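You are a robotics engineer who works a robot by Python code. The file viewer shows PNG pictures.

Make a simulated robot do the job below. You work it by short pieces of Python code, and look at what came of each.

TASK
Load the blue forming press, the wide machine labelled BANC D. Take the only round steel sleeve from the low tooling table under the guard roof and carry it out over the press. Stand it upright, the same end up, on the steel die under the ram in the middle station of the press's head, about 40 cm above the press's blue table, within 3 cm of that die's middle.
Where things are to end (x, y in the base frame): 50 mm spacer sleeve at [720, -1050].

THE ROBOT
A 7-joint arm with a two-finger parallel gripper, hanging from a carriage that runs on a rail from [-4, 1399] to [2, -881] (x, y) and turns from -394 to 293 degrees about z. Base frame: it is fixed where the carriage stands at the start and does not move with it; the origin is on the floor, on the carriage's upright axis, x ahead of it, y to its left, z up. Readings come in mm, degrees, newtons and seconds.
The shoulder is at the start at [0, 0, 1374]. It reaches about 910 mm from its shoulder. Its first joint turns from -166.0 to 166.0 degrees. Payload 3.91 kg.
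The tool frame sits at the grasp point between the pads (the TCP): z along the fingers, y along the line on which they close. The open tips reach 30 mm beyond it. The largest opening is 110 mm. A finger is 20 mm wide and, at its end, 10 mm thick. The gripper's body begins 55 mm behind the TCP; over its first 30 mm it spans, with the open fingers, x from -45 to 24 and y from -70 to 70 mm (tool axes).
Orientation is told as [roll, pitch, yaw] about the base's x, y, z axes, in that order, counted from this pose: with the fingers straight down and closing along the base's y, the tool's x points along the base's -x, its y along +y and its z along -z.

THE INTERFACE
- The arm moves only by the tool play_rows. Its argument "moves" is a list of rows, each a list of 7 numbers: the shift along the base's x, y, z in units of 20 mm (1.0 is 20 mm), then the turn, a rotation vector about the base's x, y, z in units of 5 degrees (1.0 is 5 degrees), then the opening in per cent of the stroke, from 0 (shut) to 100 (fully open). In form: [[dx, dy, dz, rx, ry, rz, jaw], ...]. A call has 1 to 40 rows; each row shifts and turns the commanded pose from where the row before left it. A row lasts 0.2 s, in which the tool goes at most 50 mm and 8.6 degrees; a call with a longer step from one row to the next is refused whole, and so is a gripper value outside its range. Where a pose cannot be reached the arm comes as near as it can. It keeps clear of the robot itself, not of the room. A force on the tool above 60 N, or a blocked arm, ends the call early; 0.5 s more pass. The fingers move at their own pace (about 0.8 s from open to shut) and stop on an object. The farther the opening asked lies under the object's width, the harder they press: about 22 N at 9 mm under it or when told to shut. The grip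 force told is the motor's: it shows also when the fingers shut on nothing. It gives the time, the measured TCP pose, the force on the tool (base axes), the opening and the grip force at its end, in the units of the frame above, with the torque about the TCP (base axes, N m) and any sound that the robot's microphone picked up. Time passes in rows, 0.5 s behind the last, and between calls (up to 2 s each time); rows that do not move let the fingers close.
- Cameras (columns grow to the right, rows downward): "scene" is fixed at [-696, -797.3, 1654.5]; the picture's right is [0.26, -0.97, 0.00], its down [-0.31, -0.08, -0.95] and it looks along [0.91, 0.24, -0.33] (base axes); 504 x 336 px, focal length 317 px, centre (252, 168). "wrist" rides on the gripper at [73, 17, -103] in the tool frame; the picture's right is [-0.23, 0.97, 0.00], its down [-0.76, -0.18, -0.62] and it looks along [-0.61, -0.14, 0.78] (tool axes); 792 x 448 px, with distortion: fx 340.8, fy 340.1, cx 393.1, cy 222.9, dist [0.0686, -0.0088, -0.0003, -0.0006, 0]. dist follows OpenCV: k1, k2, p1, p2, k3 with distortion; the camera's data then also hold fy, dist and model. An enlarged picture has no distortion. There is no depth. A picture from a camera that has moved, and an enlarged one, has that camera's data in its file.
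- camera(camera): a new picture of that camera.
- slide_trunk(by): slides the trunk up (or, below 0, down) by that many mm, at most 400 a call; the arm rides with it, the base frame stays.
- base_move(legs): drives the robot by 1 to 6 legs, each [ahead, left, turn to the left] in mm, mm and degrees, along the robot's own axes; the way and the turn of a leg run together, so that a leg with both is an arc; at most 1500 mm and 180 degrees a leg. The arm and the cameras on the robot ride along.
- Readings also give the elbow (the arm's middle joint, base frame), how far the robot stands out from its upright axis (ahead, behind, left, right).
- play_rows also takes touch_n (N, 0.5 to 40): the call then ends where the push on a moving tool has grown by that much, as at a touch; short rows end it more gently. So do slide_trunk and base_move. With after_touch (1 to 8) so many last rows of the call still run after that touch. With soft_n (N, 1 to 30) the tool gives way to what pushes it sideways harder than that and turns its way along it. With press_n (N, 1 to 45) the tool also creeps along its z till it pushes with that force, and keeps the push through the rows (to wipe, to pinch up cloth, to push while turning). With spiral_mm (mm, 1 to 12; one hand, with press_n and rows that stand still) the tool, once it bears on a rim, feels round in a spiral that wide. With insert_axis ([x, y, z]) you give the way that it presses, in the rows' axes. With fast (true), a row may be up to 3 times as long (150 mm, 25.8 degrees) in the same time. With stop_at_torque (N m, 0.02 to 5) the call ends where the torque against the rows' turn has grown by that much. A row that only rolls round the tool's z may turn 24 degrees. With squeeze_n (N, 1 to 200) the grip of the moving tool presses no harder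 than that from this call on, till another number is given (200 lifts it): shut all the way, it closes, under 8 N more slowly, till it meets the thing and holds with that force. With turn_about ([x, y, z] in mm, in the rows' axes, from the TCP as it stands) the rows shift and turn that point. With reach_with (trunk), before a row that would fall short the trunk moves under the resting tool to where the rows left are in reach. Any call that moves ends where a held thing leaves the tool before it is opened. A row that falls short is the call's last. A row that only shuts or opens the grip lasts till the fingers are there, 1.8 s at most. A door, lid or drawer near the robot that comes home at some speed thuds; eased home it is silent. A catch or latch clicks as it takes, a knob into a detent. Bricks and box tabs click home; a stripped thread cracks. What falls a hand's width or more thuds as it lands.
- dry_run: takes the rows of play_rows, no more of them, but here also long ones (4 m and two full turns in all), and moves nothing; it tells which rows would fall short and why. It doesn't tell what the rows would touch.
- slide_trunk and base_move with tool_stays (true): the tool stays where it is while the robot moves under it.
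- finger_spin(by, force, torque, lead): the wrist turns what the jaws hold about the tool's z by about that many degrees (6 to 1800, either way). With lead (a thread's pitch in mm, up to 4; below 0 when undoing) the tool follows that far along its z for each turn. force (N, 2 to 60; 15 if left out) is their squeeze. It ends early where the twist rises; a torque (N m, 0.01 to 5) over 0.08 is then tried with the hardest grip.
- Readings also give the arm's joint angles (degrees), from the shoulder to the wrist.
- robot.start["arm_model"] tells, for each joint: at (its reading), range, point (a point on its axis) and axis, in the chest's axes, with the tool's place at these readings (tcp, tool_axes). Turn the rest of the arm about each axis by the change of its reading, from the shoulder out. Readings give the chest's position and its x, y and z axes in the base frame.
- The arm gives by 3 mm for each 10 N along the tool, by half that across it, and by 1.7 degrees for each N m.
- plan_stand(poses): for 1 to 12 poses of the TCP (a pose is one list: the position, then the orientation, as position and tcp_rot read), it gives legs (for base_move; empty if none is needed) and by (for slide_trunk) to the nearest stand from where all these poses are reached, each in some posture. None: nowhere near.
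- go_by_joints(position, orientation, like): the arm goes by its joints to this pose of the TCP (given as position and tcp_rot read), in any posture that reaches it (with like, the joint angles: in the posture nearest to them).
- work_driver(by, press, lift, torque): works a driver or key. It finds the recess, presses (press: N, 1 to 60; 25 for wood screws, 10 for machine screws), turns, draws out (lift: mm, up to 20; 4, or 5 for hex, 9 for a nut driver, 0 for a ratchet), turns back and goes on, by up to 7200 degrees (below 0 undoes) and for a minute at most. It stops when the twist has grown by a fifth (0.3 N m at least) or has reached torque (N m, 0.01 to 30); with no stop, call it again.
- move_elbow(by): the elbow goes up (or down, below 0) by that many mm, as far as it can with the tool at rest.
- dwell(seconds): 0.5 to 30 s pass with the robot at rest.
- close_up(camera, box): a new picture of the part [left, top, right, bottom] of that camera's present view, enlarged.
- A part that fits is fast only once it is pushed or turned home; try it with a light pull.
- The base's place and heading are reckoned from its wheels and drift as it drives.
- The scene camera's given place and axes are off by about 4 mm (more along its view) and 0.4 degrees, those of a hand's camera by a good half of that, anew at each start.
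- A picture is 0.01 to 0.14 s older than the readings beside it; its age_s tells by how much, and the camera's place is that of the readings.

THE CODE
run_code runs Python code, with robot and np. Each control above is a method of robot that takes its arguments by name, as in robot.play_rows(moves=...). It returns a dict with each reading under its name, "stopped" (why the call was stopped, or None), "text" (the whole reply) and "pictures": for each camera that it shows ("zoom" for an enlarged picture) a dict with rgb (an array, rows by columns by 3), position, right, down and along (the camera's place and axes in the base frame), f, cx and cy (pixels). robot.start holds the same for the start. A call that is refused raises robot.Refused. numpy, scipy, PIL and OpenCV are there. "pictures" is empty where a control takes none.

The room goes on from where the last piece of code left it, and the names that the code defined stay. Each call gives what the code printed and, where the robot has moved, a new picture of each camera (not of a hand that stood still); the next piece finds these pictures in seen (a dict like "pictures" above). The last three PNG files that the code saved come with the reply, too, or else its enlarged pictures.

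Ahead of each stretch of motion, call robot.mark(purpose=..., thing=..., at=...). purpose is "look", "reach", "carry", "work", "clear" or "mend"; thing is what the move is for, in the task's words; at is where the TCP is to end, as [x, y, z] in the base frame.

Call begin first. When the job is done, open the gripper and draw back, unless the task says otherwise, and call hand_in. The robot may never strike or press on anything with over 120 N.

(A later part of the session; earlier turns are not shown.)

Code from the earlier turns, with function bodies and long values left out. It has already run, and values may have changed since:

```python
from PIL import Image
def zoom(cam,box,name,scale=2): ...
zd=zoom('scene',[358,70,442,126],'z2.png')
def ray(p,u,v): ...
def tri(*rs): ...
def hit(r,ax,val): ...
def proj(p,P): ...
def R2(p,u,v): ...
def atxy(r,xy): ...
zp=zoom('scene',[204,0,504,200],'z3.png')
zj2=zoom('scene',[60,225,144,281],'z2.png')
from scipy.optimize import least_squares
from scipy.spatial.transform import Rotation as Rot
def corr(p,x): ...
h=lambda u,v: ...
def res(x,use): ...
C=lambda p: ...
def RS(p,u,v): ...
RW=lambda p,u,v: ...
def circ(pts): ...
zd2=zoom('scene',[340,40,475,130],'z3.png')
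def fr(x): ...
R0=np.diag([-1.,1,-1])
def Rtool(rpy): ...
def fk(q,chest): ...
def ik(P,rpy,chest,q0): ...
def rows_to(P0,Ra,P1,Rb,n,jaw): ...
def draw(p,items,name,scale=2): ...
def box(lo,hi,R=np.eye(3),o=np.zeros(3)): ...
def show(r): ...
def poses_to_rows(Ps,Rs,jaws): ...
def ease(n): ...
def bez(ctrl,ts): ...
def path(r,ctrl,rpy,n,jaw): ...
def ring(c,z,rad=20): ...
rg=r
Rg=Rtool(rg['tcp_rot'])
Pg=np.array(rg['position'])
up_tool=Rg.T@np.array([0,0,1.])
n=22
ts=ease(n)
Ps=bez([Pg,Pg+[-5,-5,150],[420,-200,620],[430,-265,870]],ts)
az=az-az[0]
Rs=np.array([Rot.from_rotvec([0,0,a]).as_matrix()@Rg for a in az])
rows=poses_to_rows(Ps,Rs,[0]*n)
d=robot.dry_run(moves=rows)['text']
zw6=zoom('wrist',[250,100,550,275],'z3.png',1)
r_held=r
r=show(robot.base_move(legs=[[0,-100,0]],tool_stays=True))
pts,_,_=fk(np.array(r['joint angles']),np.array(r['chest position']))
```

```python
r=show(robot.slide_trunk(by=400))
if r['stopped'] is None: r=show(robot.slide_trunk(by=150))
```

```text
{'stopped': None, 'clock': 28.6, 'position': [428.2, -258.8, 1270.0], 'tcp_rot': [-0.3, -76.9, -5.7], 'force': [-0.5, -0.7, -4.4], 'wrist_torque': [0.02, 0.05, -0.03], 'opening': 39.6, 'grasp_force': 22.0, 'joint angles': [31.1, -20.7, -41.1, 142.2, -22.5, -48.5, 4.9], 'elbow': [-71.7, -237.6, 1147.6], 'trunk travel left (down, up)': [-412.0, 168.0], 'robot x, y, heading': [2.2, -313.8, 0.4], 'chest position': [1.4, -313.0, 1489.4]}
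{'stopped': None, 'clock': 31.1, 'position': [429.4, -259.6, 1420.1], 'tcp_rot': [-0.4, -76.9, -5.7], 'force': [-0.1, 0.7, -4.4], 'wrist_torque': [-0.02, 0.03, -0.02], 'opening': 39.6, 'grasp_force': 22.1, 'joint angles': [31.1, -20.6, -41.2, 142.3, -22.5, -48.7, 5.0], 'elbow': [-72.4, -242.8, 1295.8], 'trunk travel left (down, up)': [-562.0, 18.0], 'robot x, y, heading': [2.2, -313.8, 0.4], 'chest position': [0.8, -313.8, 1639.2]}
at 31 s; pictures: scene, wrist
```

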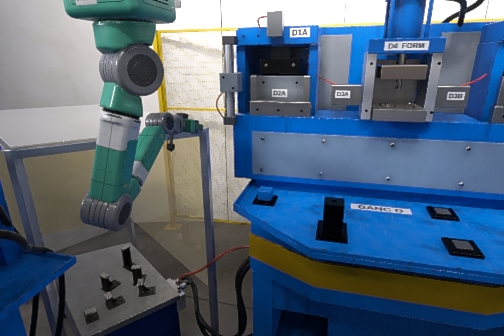

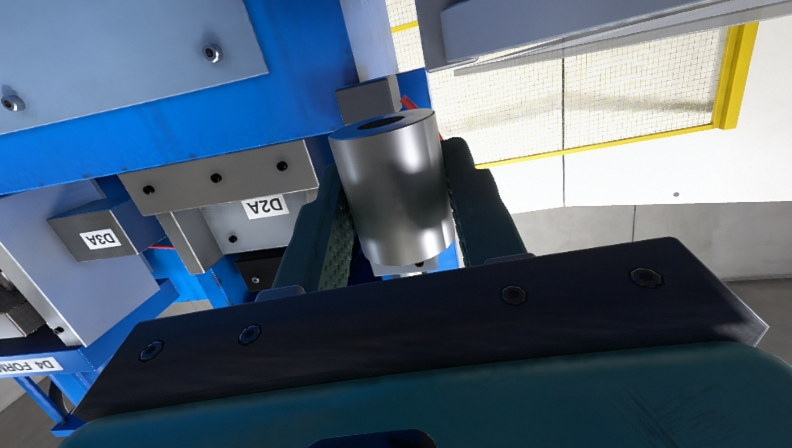

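```python
W3=seen['wrist']
for a,b in [((282,165),(180,368)),((216,178),(249,370)),((149,189),(329,371)),((211,52),(196,465)),((10,103),(401,475)),((100,239),(466,316)),((365,103),(86,407))]:
    print(tri(ray(W3,*a),RS(zp,*b)))
zh=zoom('scene',[135,100,219,156],'z1.png')
Rt=Rtool(r['tcp_rot']);P=np.array(r['position'])
draw(C(zh),[(box((-45,-70,-85),(24,70,-55),Rt,P),(255,0,0)),(box((71,15,-105),(75,19,-101),Rt,P),(255,255,0))],'z2.png',2)
```

```text
(array([ 697.4, -453.1, 1452.8]), [0.6, 0.6])
(array([ 696.3, -546.8, 1453.6]), [0.2, 0.2])
(array([ 699.6, -651.4, 1454.3]), [1.0, 1.0])
(array([ 688.5, -477.6, 1323.4]), [0.4, 0.4])
(array([ 689. , -751.4, 1324.6]), [0.6, 0.6])
(array([ 729. , -816.9, 1524.9]), [0.4, 0.4])
(array([ 673.8, -326.3, 1400.5]), [0.6, 0.6])
z1.png (336, 504, 3) {'f': 1900.0, 'cx': 702.0, 'cy': 408.0}
at 31 s; pictures: z1.png, z2.png
```

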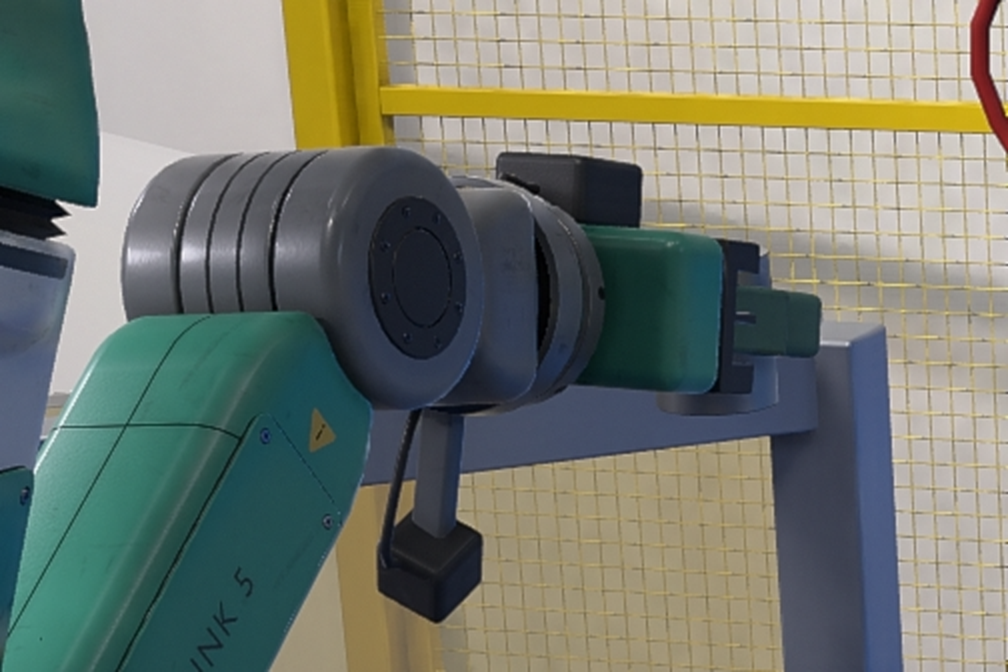

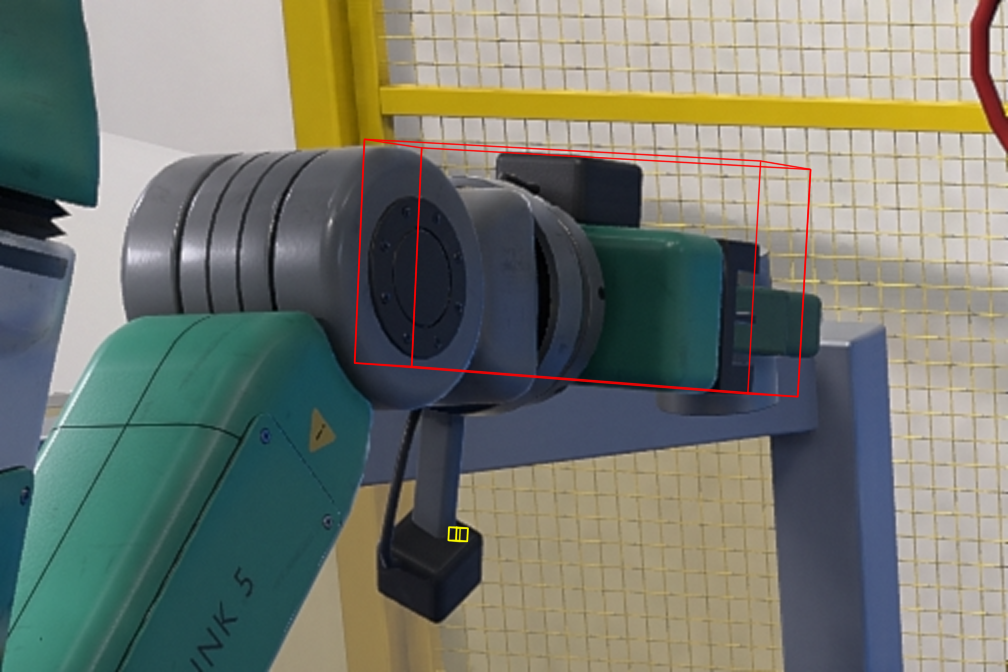

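```python
r=show(robot.base_move(legs=[[0,-555,0]]))
```

```text
{'stopped': None, 'clock': 34.4, 'position': [430.2, -821.2, 1419.7], 'tcp_rot': [-0.3, -76.9, -5.9], 'force': [0.4, 0.1, -3.7], 'wrist_torque': [0.04, 0.02, 0.02], 'opening': 39.6, 'grasp_force': 22.1, 'joint angles': [31.1, -20.6, -41.2, 142.3, -22.6, -48.6, 5.0], 'elbow': [-69.2, -802.8, 1296.4], 'trunk travel left (down, up)': [-562.0, 18.0], 'robot x, y, heading': [-1.0, -875.2, 0.1], 'chest position': [1.7, -874.3, 1639.1]}
at 34 s; pictures: scene, wrist
```

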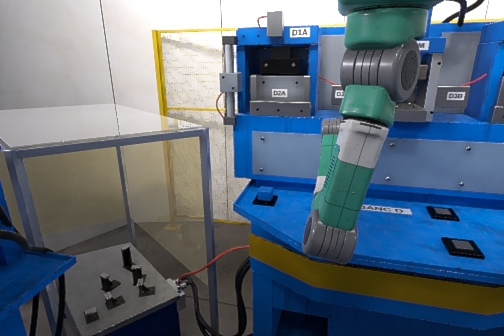

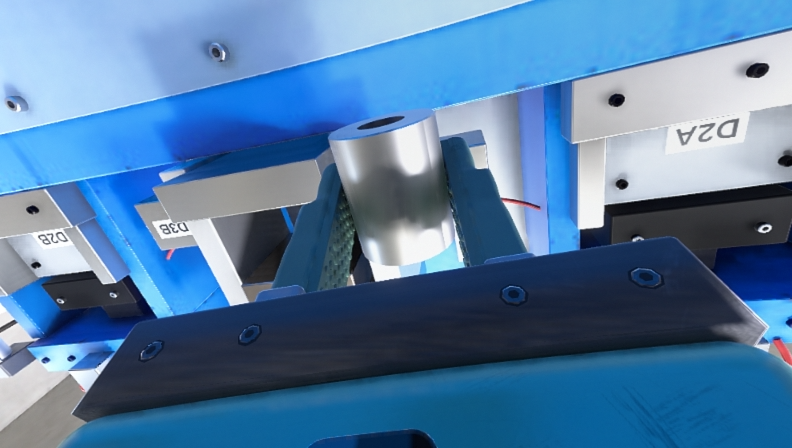

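```python
W4=seen['wrist']
zw7=zoom('wrist',[120,120,350,250],'z1.png',1)
for a,b,c in [((757,70),(249,370),(216,178)),((616,100),(329,371),(149,189)),((218,52),(632,485),None),((14,104),(887,498),None)]:
    print(tri(ray(W4,*a),RS(zp,*b)), tri(ray(W4,*a),ray(W3,*c)) if c else '')
```

```text
z1.png (447, 792, 3) {'f': 1176.4, 'cx': 923.2, 'cy': 353.3}
(array([ 705.6, -545.9, 1453.5]), [1.3, 1.3]) (array([ 700.5, -550.2, 1453.9]), [0.5, 0.5])
(array([ 706.1, -650.8, 1454.6]), [0.5, 0.5]) (array([ 700.9, -653.2, 1453.7]), [0.1, 0.1])
(array([  688.2, -1031.2,  1326.9]), [1.7, 1.7]) 
(array([  689.9, -1309.8,  1327.6]), [1.4, 1.4])
at 34 s; pictures: z1.png
```

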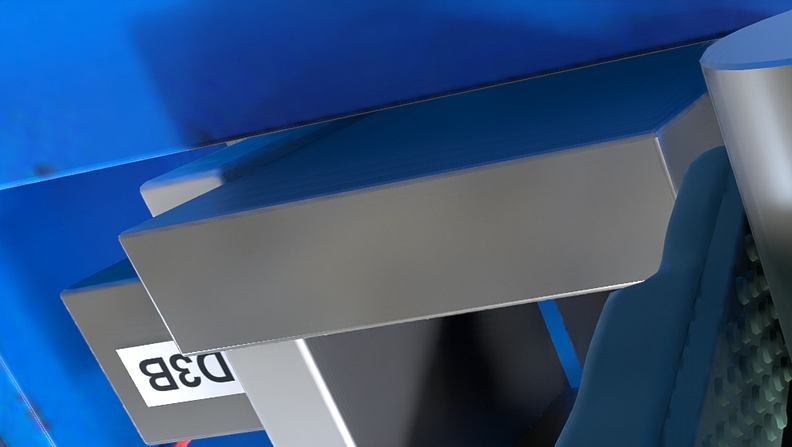

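```python
print('die BL',tri(ray(zw7,655,135),RS(zd,173,604)))
print('die BR',tri(ray(zw7,119,237),RS(zd,808,627)))
print('die TR',tri(ray(zw7,184,355),RS(zd,829,487)))
print('post BR',tri(ray(zw7,140,188),RS(zd,888,616)))
for x in (605,612,620,630): print(x,[hit(ray(zw7,*uv),0,x) for uv in [(655,135),(119,237),(184,355),(640,283)]])
print('shelf edge',[hit(ray(zw7,*uv),0,695) for uv in [(720,40),(228,142)]])
```

```text
die BL (array([ 621. , -936.2, 1436.4]), [0.2, 0.2])
die BR (array([  623.2, -1125.4,  1436.4]), [0.5, 0.5])
die TR (array([  623.5, -1125. ,  1479.7]), [0.2, 0.2])
post BR (array([  674.9, -1161.5,  1431.9]), [0.0, 0.0])
605 [array([ 605. , -928.6, 1433. ]), array([  605. , -1105.4,  1432.9]), array([  605. , -1105.2,  1473. ]), array([ 605. , -947.1, 1473.1])]
612 [array([ 612. , -931.8, 1434.5]), array([  612. , -1113. ,  1434.4]), array([  612. , -1112.7,  1475.5]), array([ 612. , -950.8, 1475.6])]
620 [array([ 620. , -935.6, 1436.3]), array([  620. , -1121.7,  1436.1]), array([  620. , -1121.4,  1478.3]), array([ 620. , -955.1, 1478.4])]
630 [array([ 630. , -940.3, 1438.4]), array([  630. , -1132.5,  1438.3]), array([  630. , -1132.2,  1481.9]), array([ 630. , -960.4, 1482. ])]
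shelf edge [array([ 695. , -937.8, 1425.6]), array([  695. , -1135.4,  1425.3])]
at 34 s; pictures: none, as the robot has not moved
```

```python
Rh=Rtool(r_held['tcp_rot']);Ph=np.array(r_held['position'])
def fit_sleeve(z,Rh,Ph,bot,top,side):
    def model(x):
        ax=Rot.from_rotvec(np.radians([0,x[3],x[4]])).apply(up_tool);return x[:3],ax
    def rs(x):
        c,ax=model(x);out=[]
        for pts,hh in ((bot,0.5),(top,49.5)):
            for uv in pts:
                o,d=ray(z,*uv);o=Rh.T@(o-Ph);d=Rh.T@d;cc=c+hh*ax
                a=np.linspace(0,2*np.pi,1441);e1=np.cross(ax,[0,1,0]);e1/=np.linalg.norm(e1);e2=np.cross(ax,e1)
                Q=cc+20*(np.outer(np.cos(a),e1)+np.outer(np.sin(a),e2))
                H=o+d*((cc-o)@ax)/(d@ax)
                out.append(np.sign(np.linalg.norm(H-cc)-20)*np.linalg.norm(np.cross(Q-o,d),axis=1).min())
        for uv in side:
            o,d=ray(z,*uv);o=Rh.T@(o-Ph);d=Rh.T@d;n_=np.cross(d,ax);out.append(abs((c-o)@n_)/np.linalg.norm(n_)-20)
        return out
    f=least_squares(rs,[27,0,18,0,0],diff_step=1e-3);return f.x,np.abs(f.fun).max(),model(f.x)
x,e,(cb,axs)=fit_sleeve(zw6,Rh,Ph,[(214,96),(260,67),(350,39),(440,22),(484,28),(350,81),(250,102)],[(310,403),(370,423),(440,414),(500,387),(530,362)],[(218,115),(290,345),(488,45),(498,98),(534,320)])
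print(x.round(2),e,Rg@cb,Rg@axs)
im=zd['rgb'][185:245,190:270].astype(float);im=np.clip((im-im.min())/(np.percentile(im,99)-im.min())*255,0,255).astype(np.uint8)
Image.fromarray(im).resize((800,600),Image.BICUBIC).save('z1.png')
azg=np.arctan2(Rg[1,2],Rg[0,2]);RP=Rot.from_rotvec([0,0,-azg]).as_matrix()@Rg
PL=list(Rot.from_matrix(RP@R0.T).as_euler('xyz',degrees=True));print(PL)
rows,Ps,Rs=path(r,[[450,-1010,1545],[545,-1034,1545]],PL,13,0)
d=robot.dry_run(moves=rows+rows_to(Ps[-1],RP,[718,-1034,1510],RP,6,0))['text'];print(d)
if 'every row' in d: r=show(robot.play_rows(moves=rows))
```

```text
[27.07 -1.7  19.12 -0.22 -0.29] 0.23644744067360435 [ 11.33380065   5.65151142 -30.67288643] [-0.00585566  0.00186206  0.99998112]
[np.float64(-0.5000000000000074), np.float64(-77.0), np.float64(0.5131513596080137)]
every row is in reach
{'stopped': None, 'clock': 37.3, 'position': [545.3, -1032.8, 1543.9], 'tcp_rot': [-0.8, -76.9, 0.5], 'force': [0.2, 1.6, -4.1], 'wrist_torque': [0.02, 0.07, -0.01], 'opening': 39.6, 'grasp_force': 21.6, 'joint angles': [42.0, 21.9, -19.6, 126.6, 26.0, -70.5, -7.4], 'elbow': [134.8, -976.1, 1325.4], 'trunk travel left (down, up)': [-562.0, 18.0], 'robot x, y, heading': [-1.0, -875.6, 0.1], 'chest position': [1.7, -874.6, 1639.1]}
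at 37 s; pictures: scene, wrist, z1.png
```

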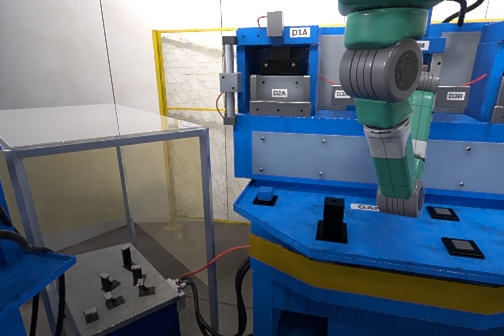

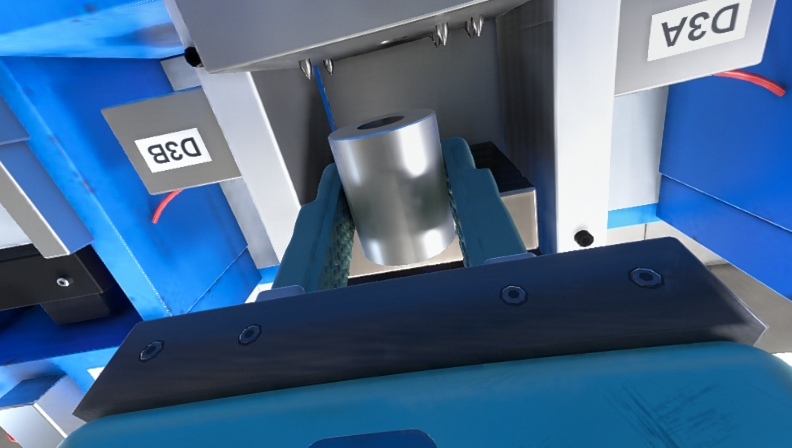

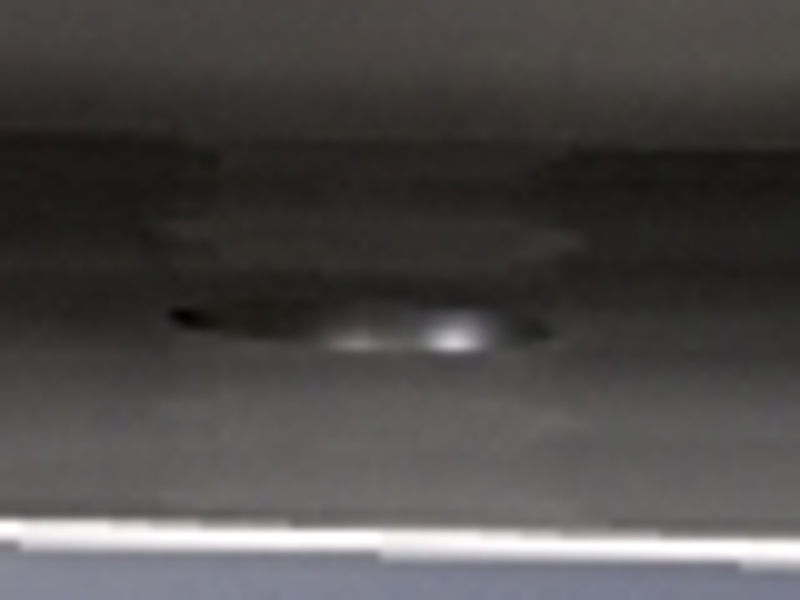

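```python
W5=seen['wrist'];print(W5['position'])
zw8=zoom('wrist',[285,0,497,120],'z1.png',1)
zw9=zoom('wrist',[170,0,570,226],'z2.png',1)
zw10=zoom('wrist',[380,125,645,275],'z3.png',1)
```

```text
[  429.  -1017.5  1494.9]
z1.png (447, 792, 3) {'f': 1289.0, 'cx': 403.2, 'cy': 827.1}
z2.png (447, 792, 3) {'f': 689.9, 'cx': 439.5, 'cy': 440.4}
z3.png (447, 792, 3) {'f': 1018.3, 'cx': 50.7, 'cy': 291.3}
at 37 s; pictures: z1.png, z2.png, z3.png
```

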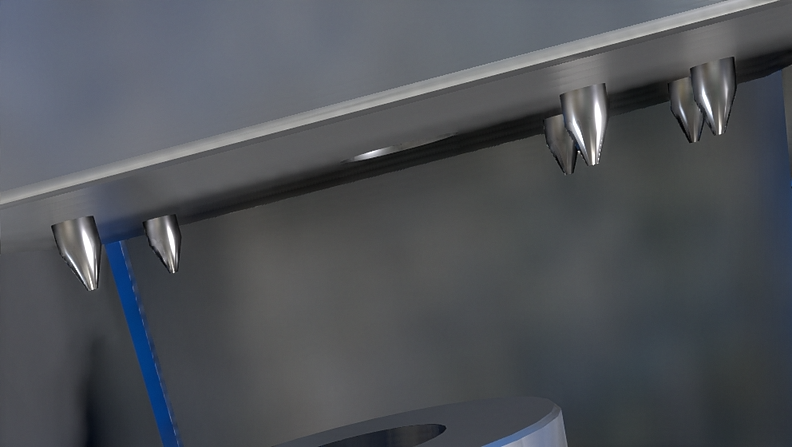

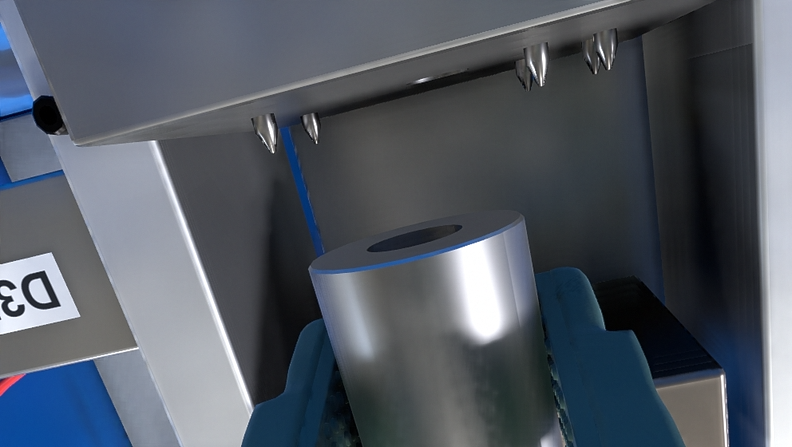

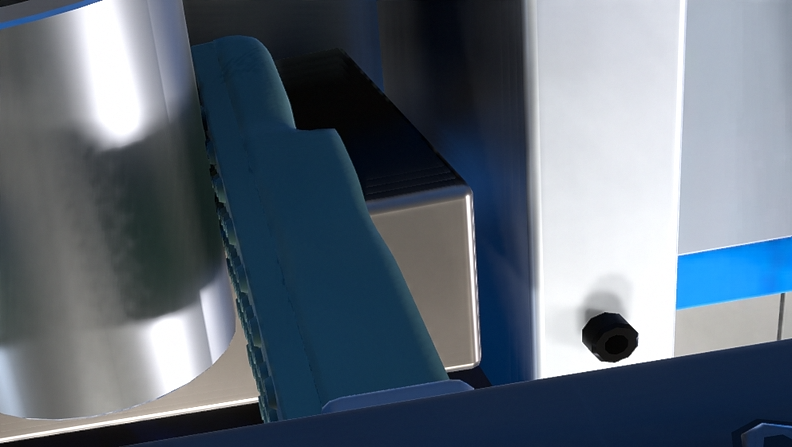

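```python
for n_,a,b in [('pinRF',(93,290),(672,416)),('pinRB',(172,273),(628,392)),('pinLF',(592,165),(363,409)),('pinLB',(569,175),(335,385)),('pinLLF',(719,134),(274,400)),('pinLLB',(694,142),(263,390)),('disc',(402,147),(453,434))]:
    print(n_,tri(ray(zw8,*a),RS(zd,*b)))
print('die TR',tri(ray(zw9,74,144),RS(zd,829,487)),tri(ray(zw9,74,144),ray(zw7,184,355)))
print('front edge',[hit(ray(zw8,*uv),0,622) for uv in [(0,200),(400,93),(750,3)]])
print('pin feet',hit(ray(zw8,73,219),0,695),hit(ray(zw8,583,88),0,695),'disc',hit(ray(zw8,402,147),0,728))
print('ram blk front bottom',tri(ray(zw10,472,187),RS(zd2,304,290)),'rear',tri(ray(zw10,338,48),RS(zd2,273,275)),'top',tri(ray(zw10,481,366),RS(zd2,315,191)))
print('bolt',tri(ray(zw10,615,342),RS(zd2,235,177)))
print('posts',hit(ray(zw9,160,141),0,675),hit(ray(zw9,757,100),0,675))
```

```text
pinRF (array([  679.5, -1089.3,  1493.7]), [0.3, 0.3])
pinRB (array([  744. , -1088.5,  1493.8]), [0.7, 0.7])
pinLF (array([ 692.2, -996.9, 1492.7]), [0.6, 0.6])
pinLB (array([ 761.5, -996.9, 1492.9]), [0.9, 0.9])
pinLLF (array([ 712.1, -971. , 1492.6]), [0.6, 0.6])
pinLLB (array([ 743.8, -971.1, 1492.5]), [0.9, 0.9])
disc (array([  725.8, -1031.5,  1480.9]), [0.5, 0.5])
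die TR (array([  621.6, -1124.4,  1480.2]), [0.0, 0.0]) (array([  624.4, -1126. ,  1479.9]), [0.1, 0.1])
front edge [array([  622. , -1082. ,  1480.2]), array([  622. , -1025.6,  1479.9]), array([ 622. , -980.5, 1480.1])]
pin feet [  695.  -1093.8  1480.7] [ 695.  -996.6 1480.8] disc [  728.  -1031.8  1481.2]
ram blk front bottom (array([ 655.3, -952.6, 1591.9]), [0.2, 0.2]) rear (array([ 808.3, -953. , 1593.2]), [0.7, 0.7]) top (array([ 656. , -952.4, 1640.5]), [0.2, 0.2])
bolt (array([ 669.1, -914.6, 1647.7]), [0.7, 0.7])
posts [  675.  -1124.7  1481.7] [ 675.  -933.4 1512. ]
at 37 s; pictures: none, as the robot has not moved
```

```python
robot.mark(purpose='carry',thing='round steel sleeve',at=[713.5,-1033.5,1511])
rows,Ps,Rs=path(r,[[610,-1033.5,1520],[682,-1033.5,1520]],PL,9,0)
r=show(robot.play_rows(moves=rows))
p=np.array(r['position'])
if r['stopped'] is None and abs(p[2]-1520)<3 and np.linalg.norm(np.array(r['force'])-[0,0,-4])<4:
    Ps=bez([p,[713.5,-1033.5,1520],[713.5,-1033.5,1520],[713.5,-1033.5,1518],[713.5,-1033.5,1513]],np.linspace(0,1,10)**1.4)
    Ps=np.vstack([Ps]+[[713.5,-1033.5,1513-0.8*k] for k in range(1,8)])
    Rs=[Rtool(r['tcp_rot'])]*len(Ps)
    r=show(robot.play_rows(moves=poses_to_rows(Ps,Rs,[0]*len(Ps)),touch_n=4))
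    print(r['text'])
```

```text
{'stopped': None, 'clock': 39.6, 'position': [681.0, -1033.9, 1521.7], 'tcp_rot': [-0.1, -77.2, 0.5], 'force': [-0.1, 0.6, -2.2], 'wrist_torque': [-0.01, 0.05, 0.02], 'opening': 39.6, 'grasp_force': 22.1, 'joint angles': [35.0, 35.0, -21.9, 99.2, 23.8, -53.9, -5.7], 'elbow': [202.0, -996.2, 1365.0], 'trunk travel left (down, up)': [-562.0, 18.0], 'robot x, y, heading': [-1.0, -875.6, 0.1], 'chest position': [1.7, -874.6, 1639.0]}
{'stopped': "stopped in row 14: the force on the tool changed by as much as was asked; the commanded pose now lies on the row's line, as far along as the tool got", 'clock': 43.1, 'position': [714.9, -1033.2, 1511.7], 'tcp_rot': [-0.1, -77.2, 0.5], 'force': [0.0, 0.1, -3.4], 'wrist_torque': [0.01, 0.05, -0.02], 'opening': 39.6, 'grasp_force': 21.9, 'joint angles': [32.7, 38.3, -21.7, 91.2, 23.9, -49.2, -6.1], 'elbow': [219.0, -999.2, 1381.9], 'trunk travel left (down, up)': [-562.0, 18.0], 'robot x, y, heading': [-1.0, -875.6, 0.1], 'chest position': [1.7, -874.6, 1639.0]}
clock: 43.1
position: [714.9, -1033.2, 1511.7]
tcp_rot: [-0.1, -77.2, 0.5]
force: [0.0, 0.1, -3.4]
wrist_torque: [0.01, 0.05, -0.02]
opening: 39.6
grasp_force: 21.9
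joint angles: [32.7, 38.3, -21.7, 91.2, 23.9, -49.2, -6.1]
elbow: [219.0, -999.2, 1381.9]
joints allow a turn about the tool's z of: [310.0, -320.0]
trunk travel left (down, up): [-562.0, 18.0]
robot x, y, heading: [-1.0, -875.6, 0.1]
stands out: [744.0, 100.0, 121.0, 216.0]
chest position: [1.7, -874.6, 1639.0]
chest axes: [[1.0, 0.0, -0.0002], [0.0, 1.0, 0.0001], [0.0002, -0.0001, 1.0]]
stopped in row 14: the force on the tool changed by as much as was asked; the commanded pose now lies on the row's line, as far along as the tool got
at 43 s; pictures: scene, wrist
```

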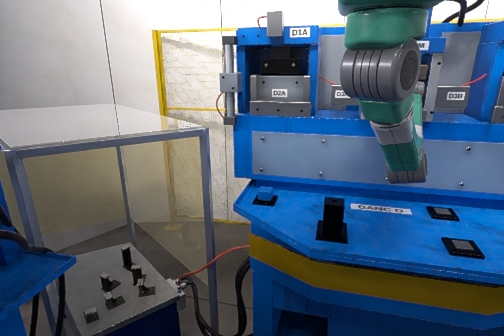

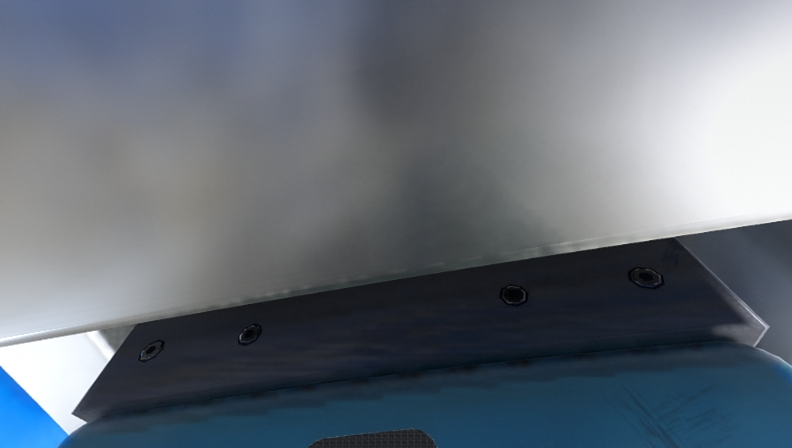

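```python
r=robot.play_rows(moves=[[0,0,-0.05,0,0,0,0]]+[[0,0,0,0,0,0,0]]*3);print(r['text'])
```

```text
clock: 44.0
position: [714.8, -1033.2, 1511.7]
tcp_rot: [0.1, -77.3, 0.2]
force: [-0.4, -0.9, 0.1]
mean force: [-0.01, -0.26, -0.49]
wrist_torque: [0.02, 0.06, -0.03]
opening: 39.6
grasp_force: 22.0
joint angles: [32.7, 38.3, -21.7, 91.2, 23.9, -49.2, -6.1]
elbow: [219.0, -999.2, 1381.9]
joints allow a turn about the tool's z of: [310.0, -320.0]
trunk travel left (down, up): [-562.0, 18.0]
robot x, y, heading: [-1.0, -875.6, 0.1]
stands out: [744.0, 100.0, 121.0, 216.0]
chest position: [1.8, -874.7, 1639.0]
chest axes: [[1.0, 0.0, 0.0], [0.0, 1.0, 0.0], [0.0, 0.0, 1.0]]
at 44 s; pictures: scene, wrist
```

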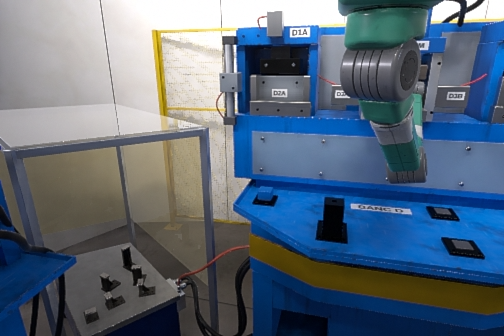

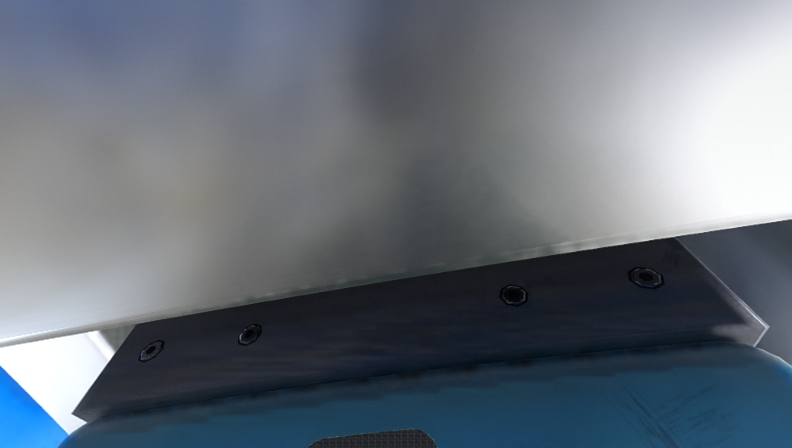

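```python
p=np.array(r['position']);E=p-200*Rtool(r['tcp_rot'])[:,2]
robot.mark(purpose='clear',thing='round steel sleeve',at=[float(v) for v in E.round()])
rows,Ps,Rs=path(r,[E],r['tcp_rot'],10,60)
for k in range(6,10): rows[k][6]=100
r=show(robot.play_rows(moves=[[0,0,0,0,0,0,60]]+rows))
```

```text
{'stopped': None, 'clock': 46.9, 'position': [520.3, -1035.0, 1555.6], 'tcp_rot': [-0.4, -76.9, 0.5], 'force': [-0.3, -0.4, 0.6], 'wrist_torque': [0.01, 0.01, 0.0], 'opening': 109.7, 'grasp_force': 0.0, 'joint angles': [43.2, 21.0, -18.2, 130.9, 28.1, -74.4, -7.6], 'elbow': [125.7, -977.2, 1317.5], 'trunk travel left (down, up)': [-562.0, 18.0], 'robot x, y, heading': [-1.0, -875.6, 0.1], 'chest position': [1.8, -874.7, 1639.0]}
at 47 s; pictures: scene, wrist
```

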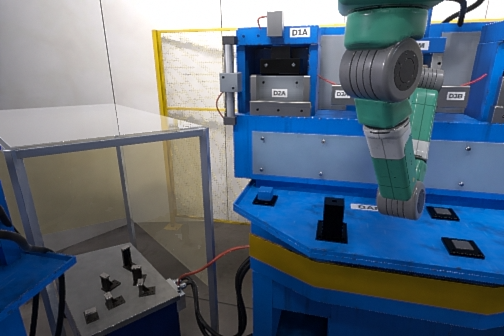

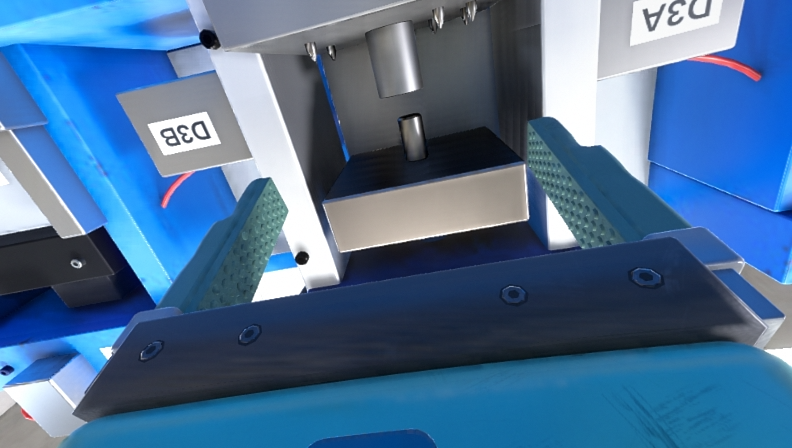

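```python
zE=zoom('wrist',[260,0,560,170],'z1.png',1)
draw(zE,[(ring((727,-1033),1480.5),(255,0,0)),(ring((727,-1033),1530.5),(255,0,0)),(ring((728,-1031.5),1550,11),(0,255,0))],'z2.png',1)
zT=zoom('scene',[60,230,219,336],'z3.png')
```

```text
z1.png (447, 792, 3) {'f': 912.6, 'cx': 352.0, 'cy': 584.4}
z3.png (336, 504, 3) {'f': 1003.8, 'cx': 608.6, 'cy': -196.5}
at 47 s; pictures: z1.png, z2.png, z3.png
```

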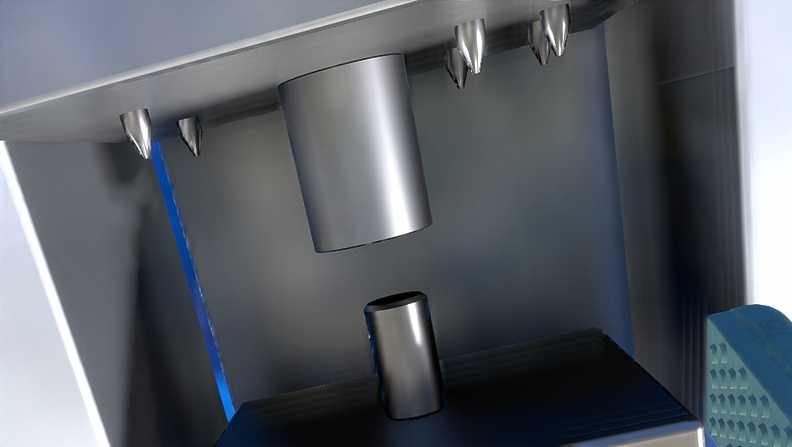

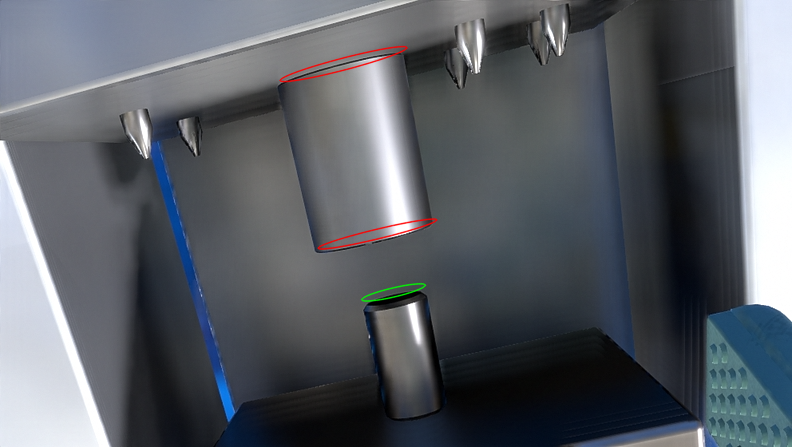

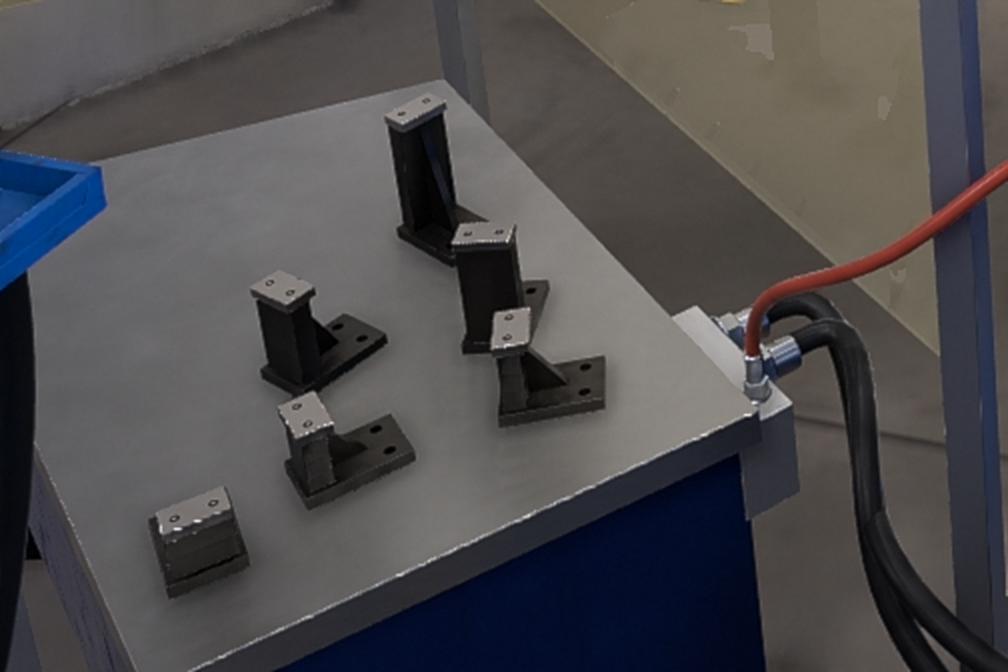

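Request:
hand_in()

```text
Handed in.
```

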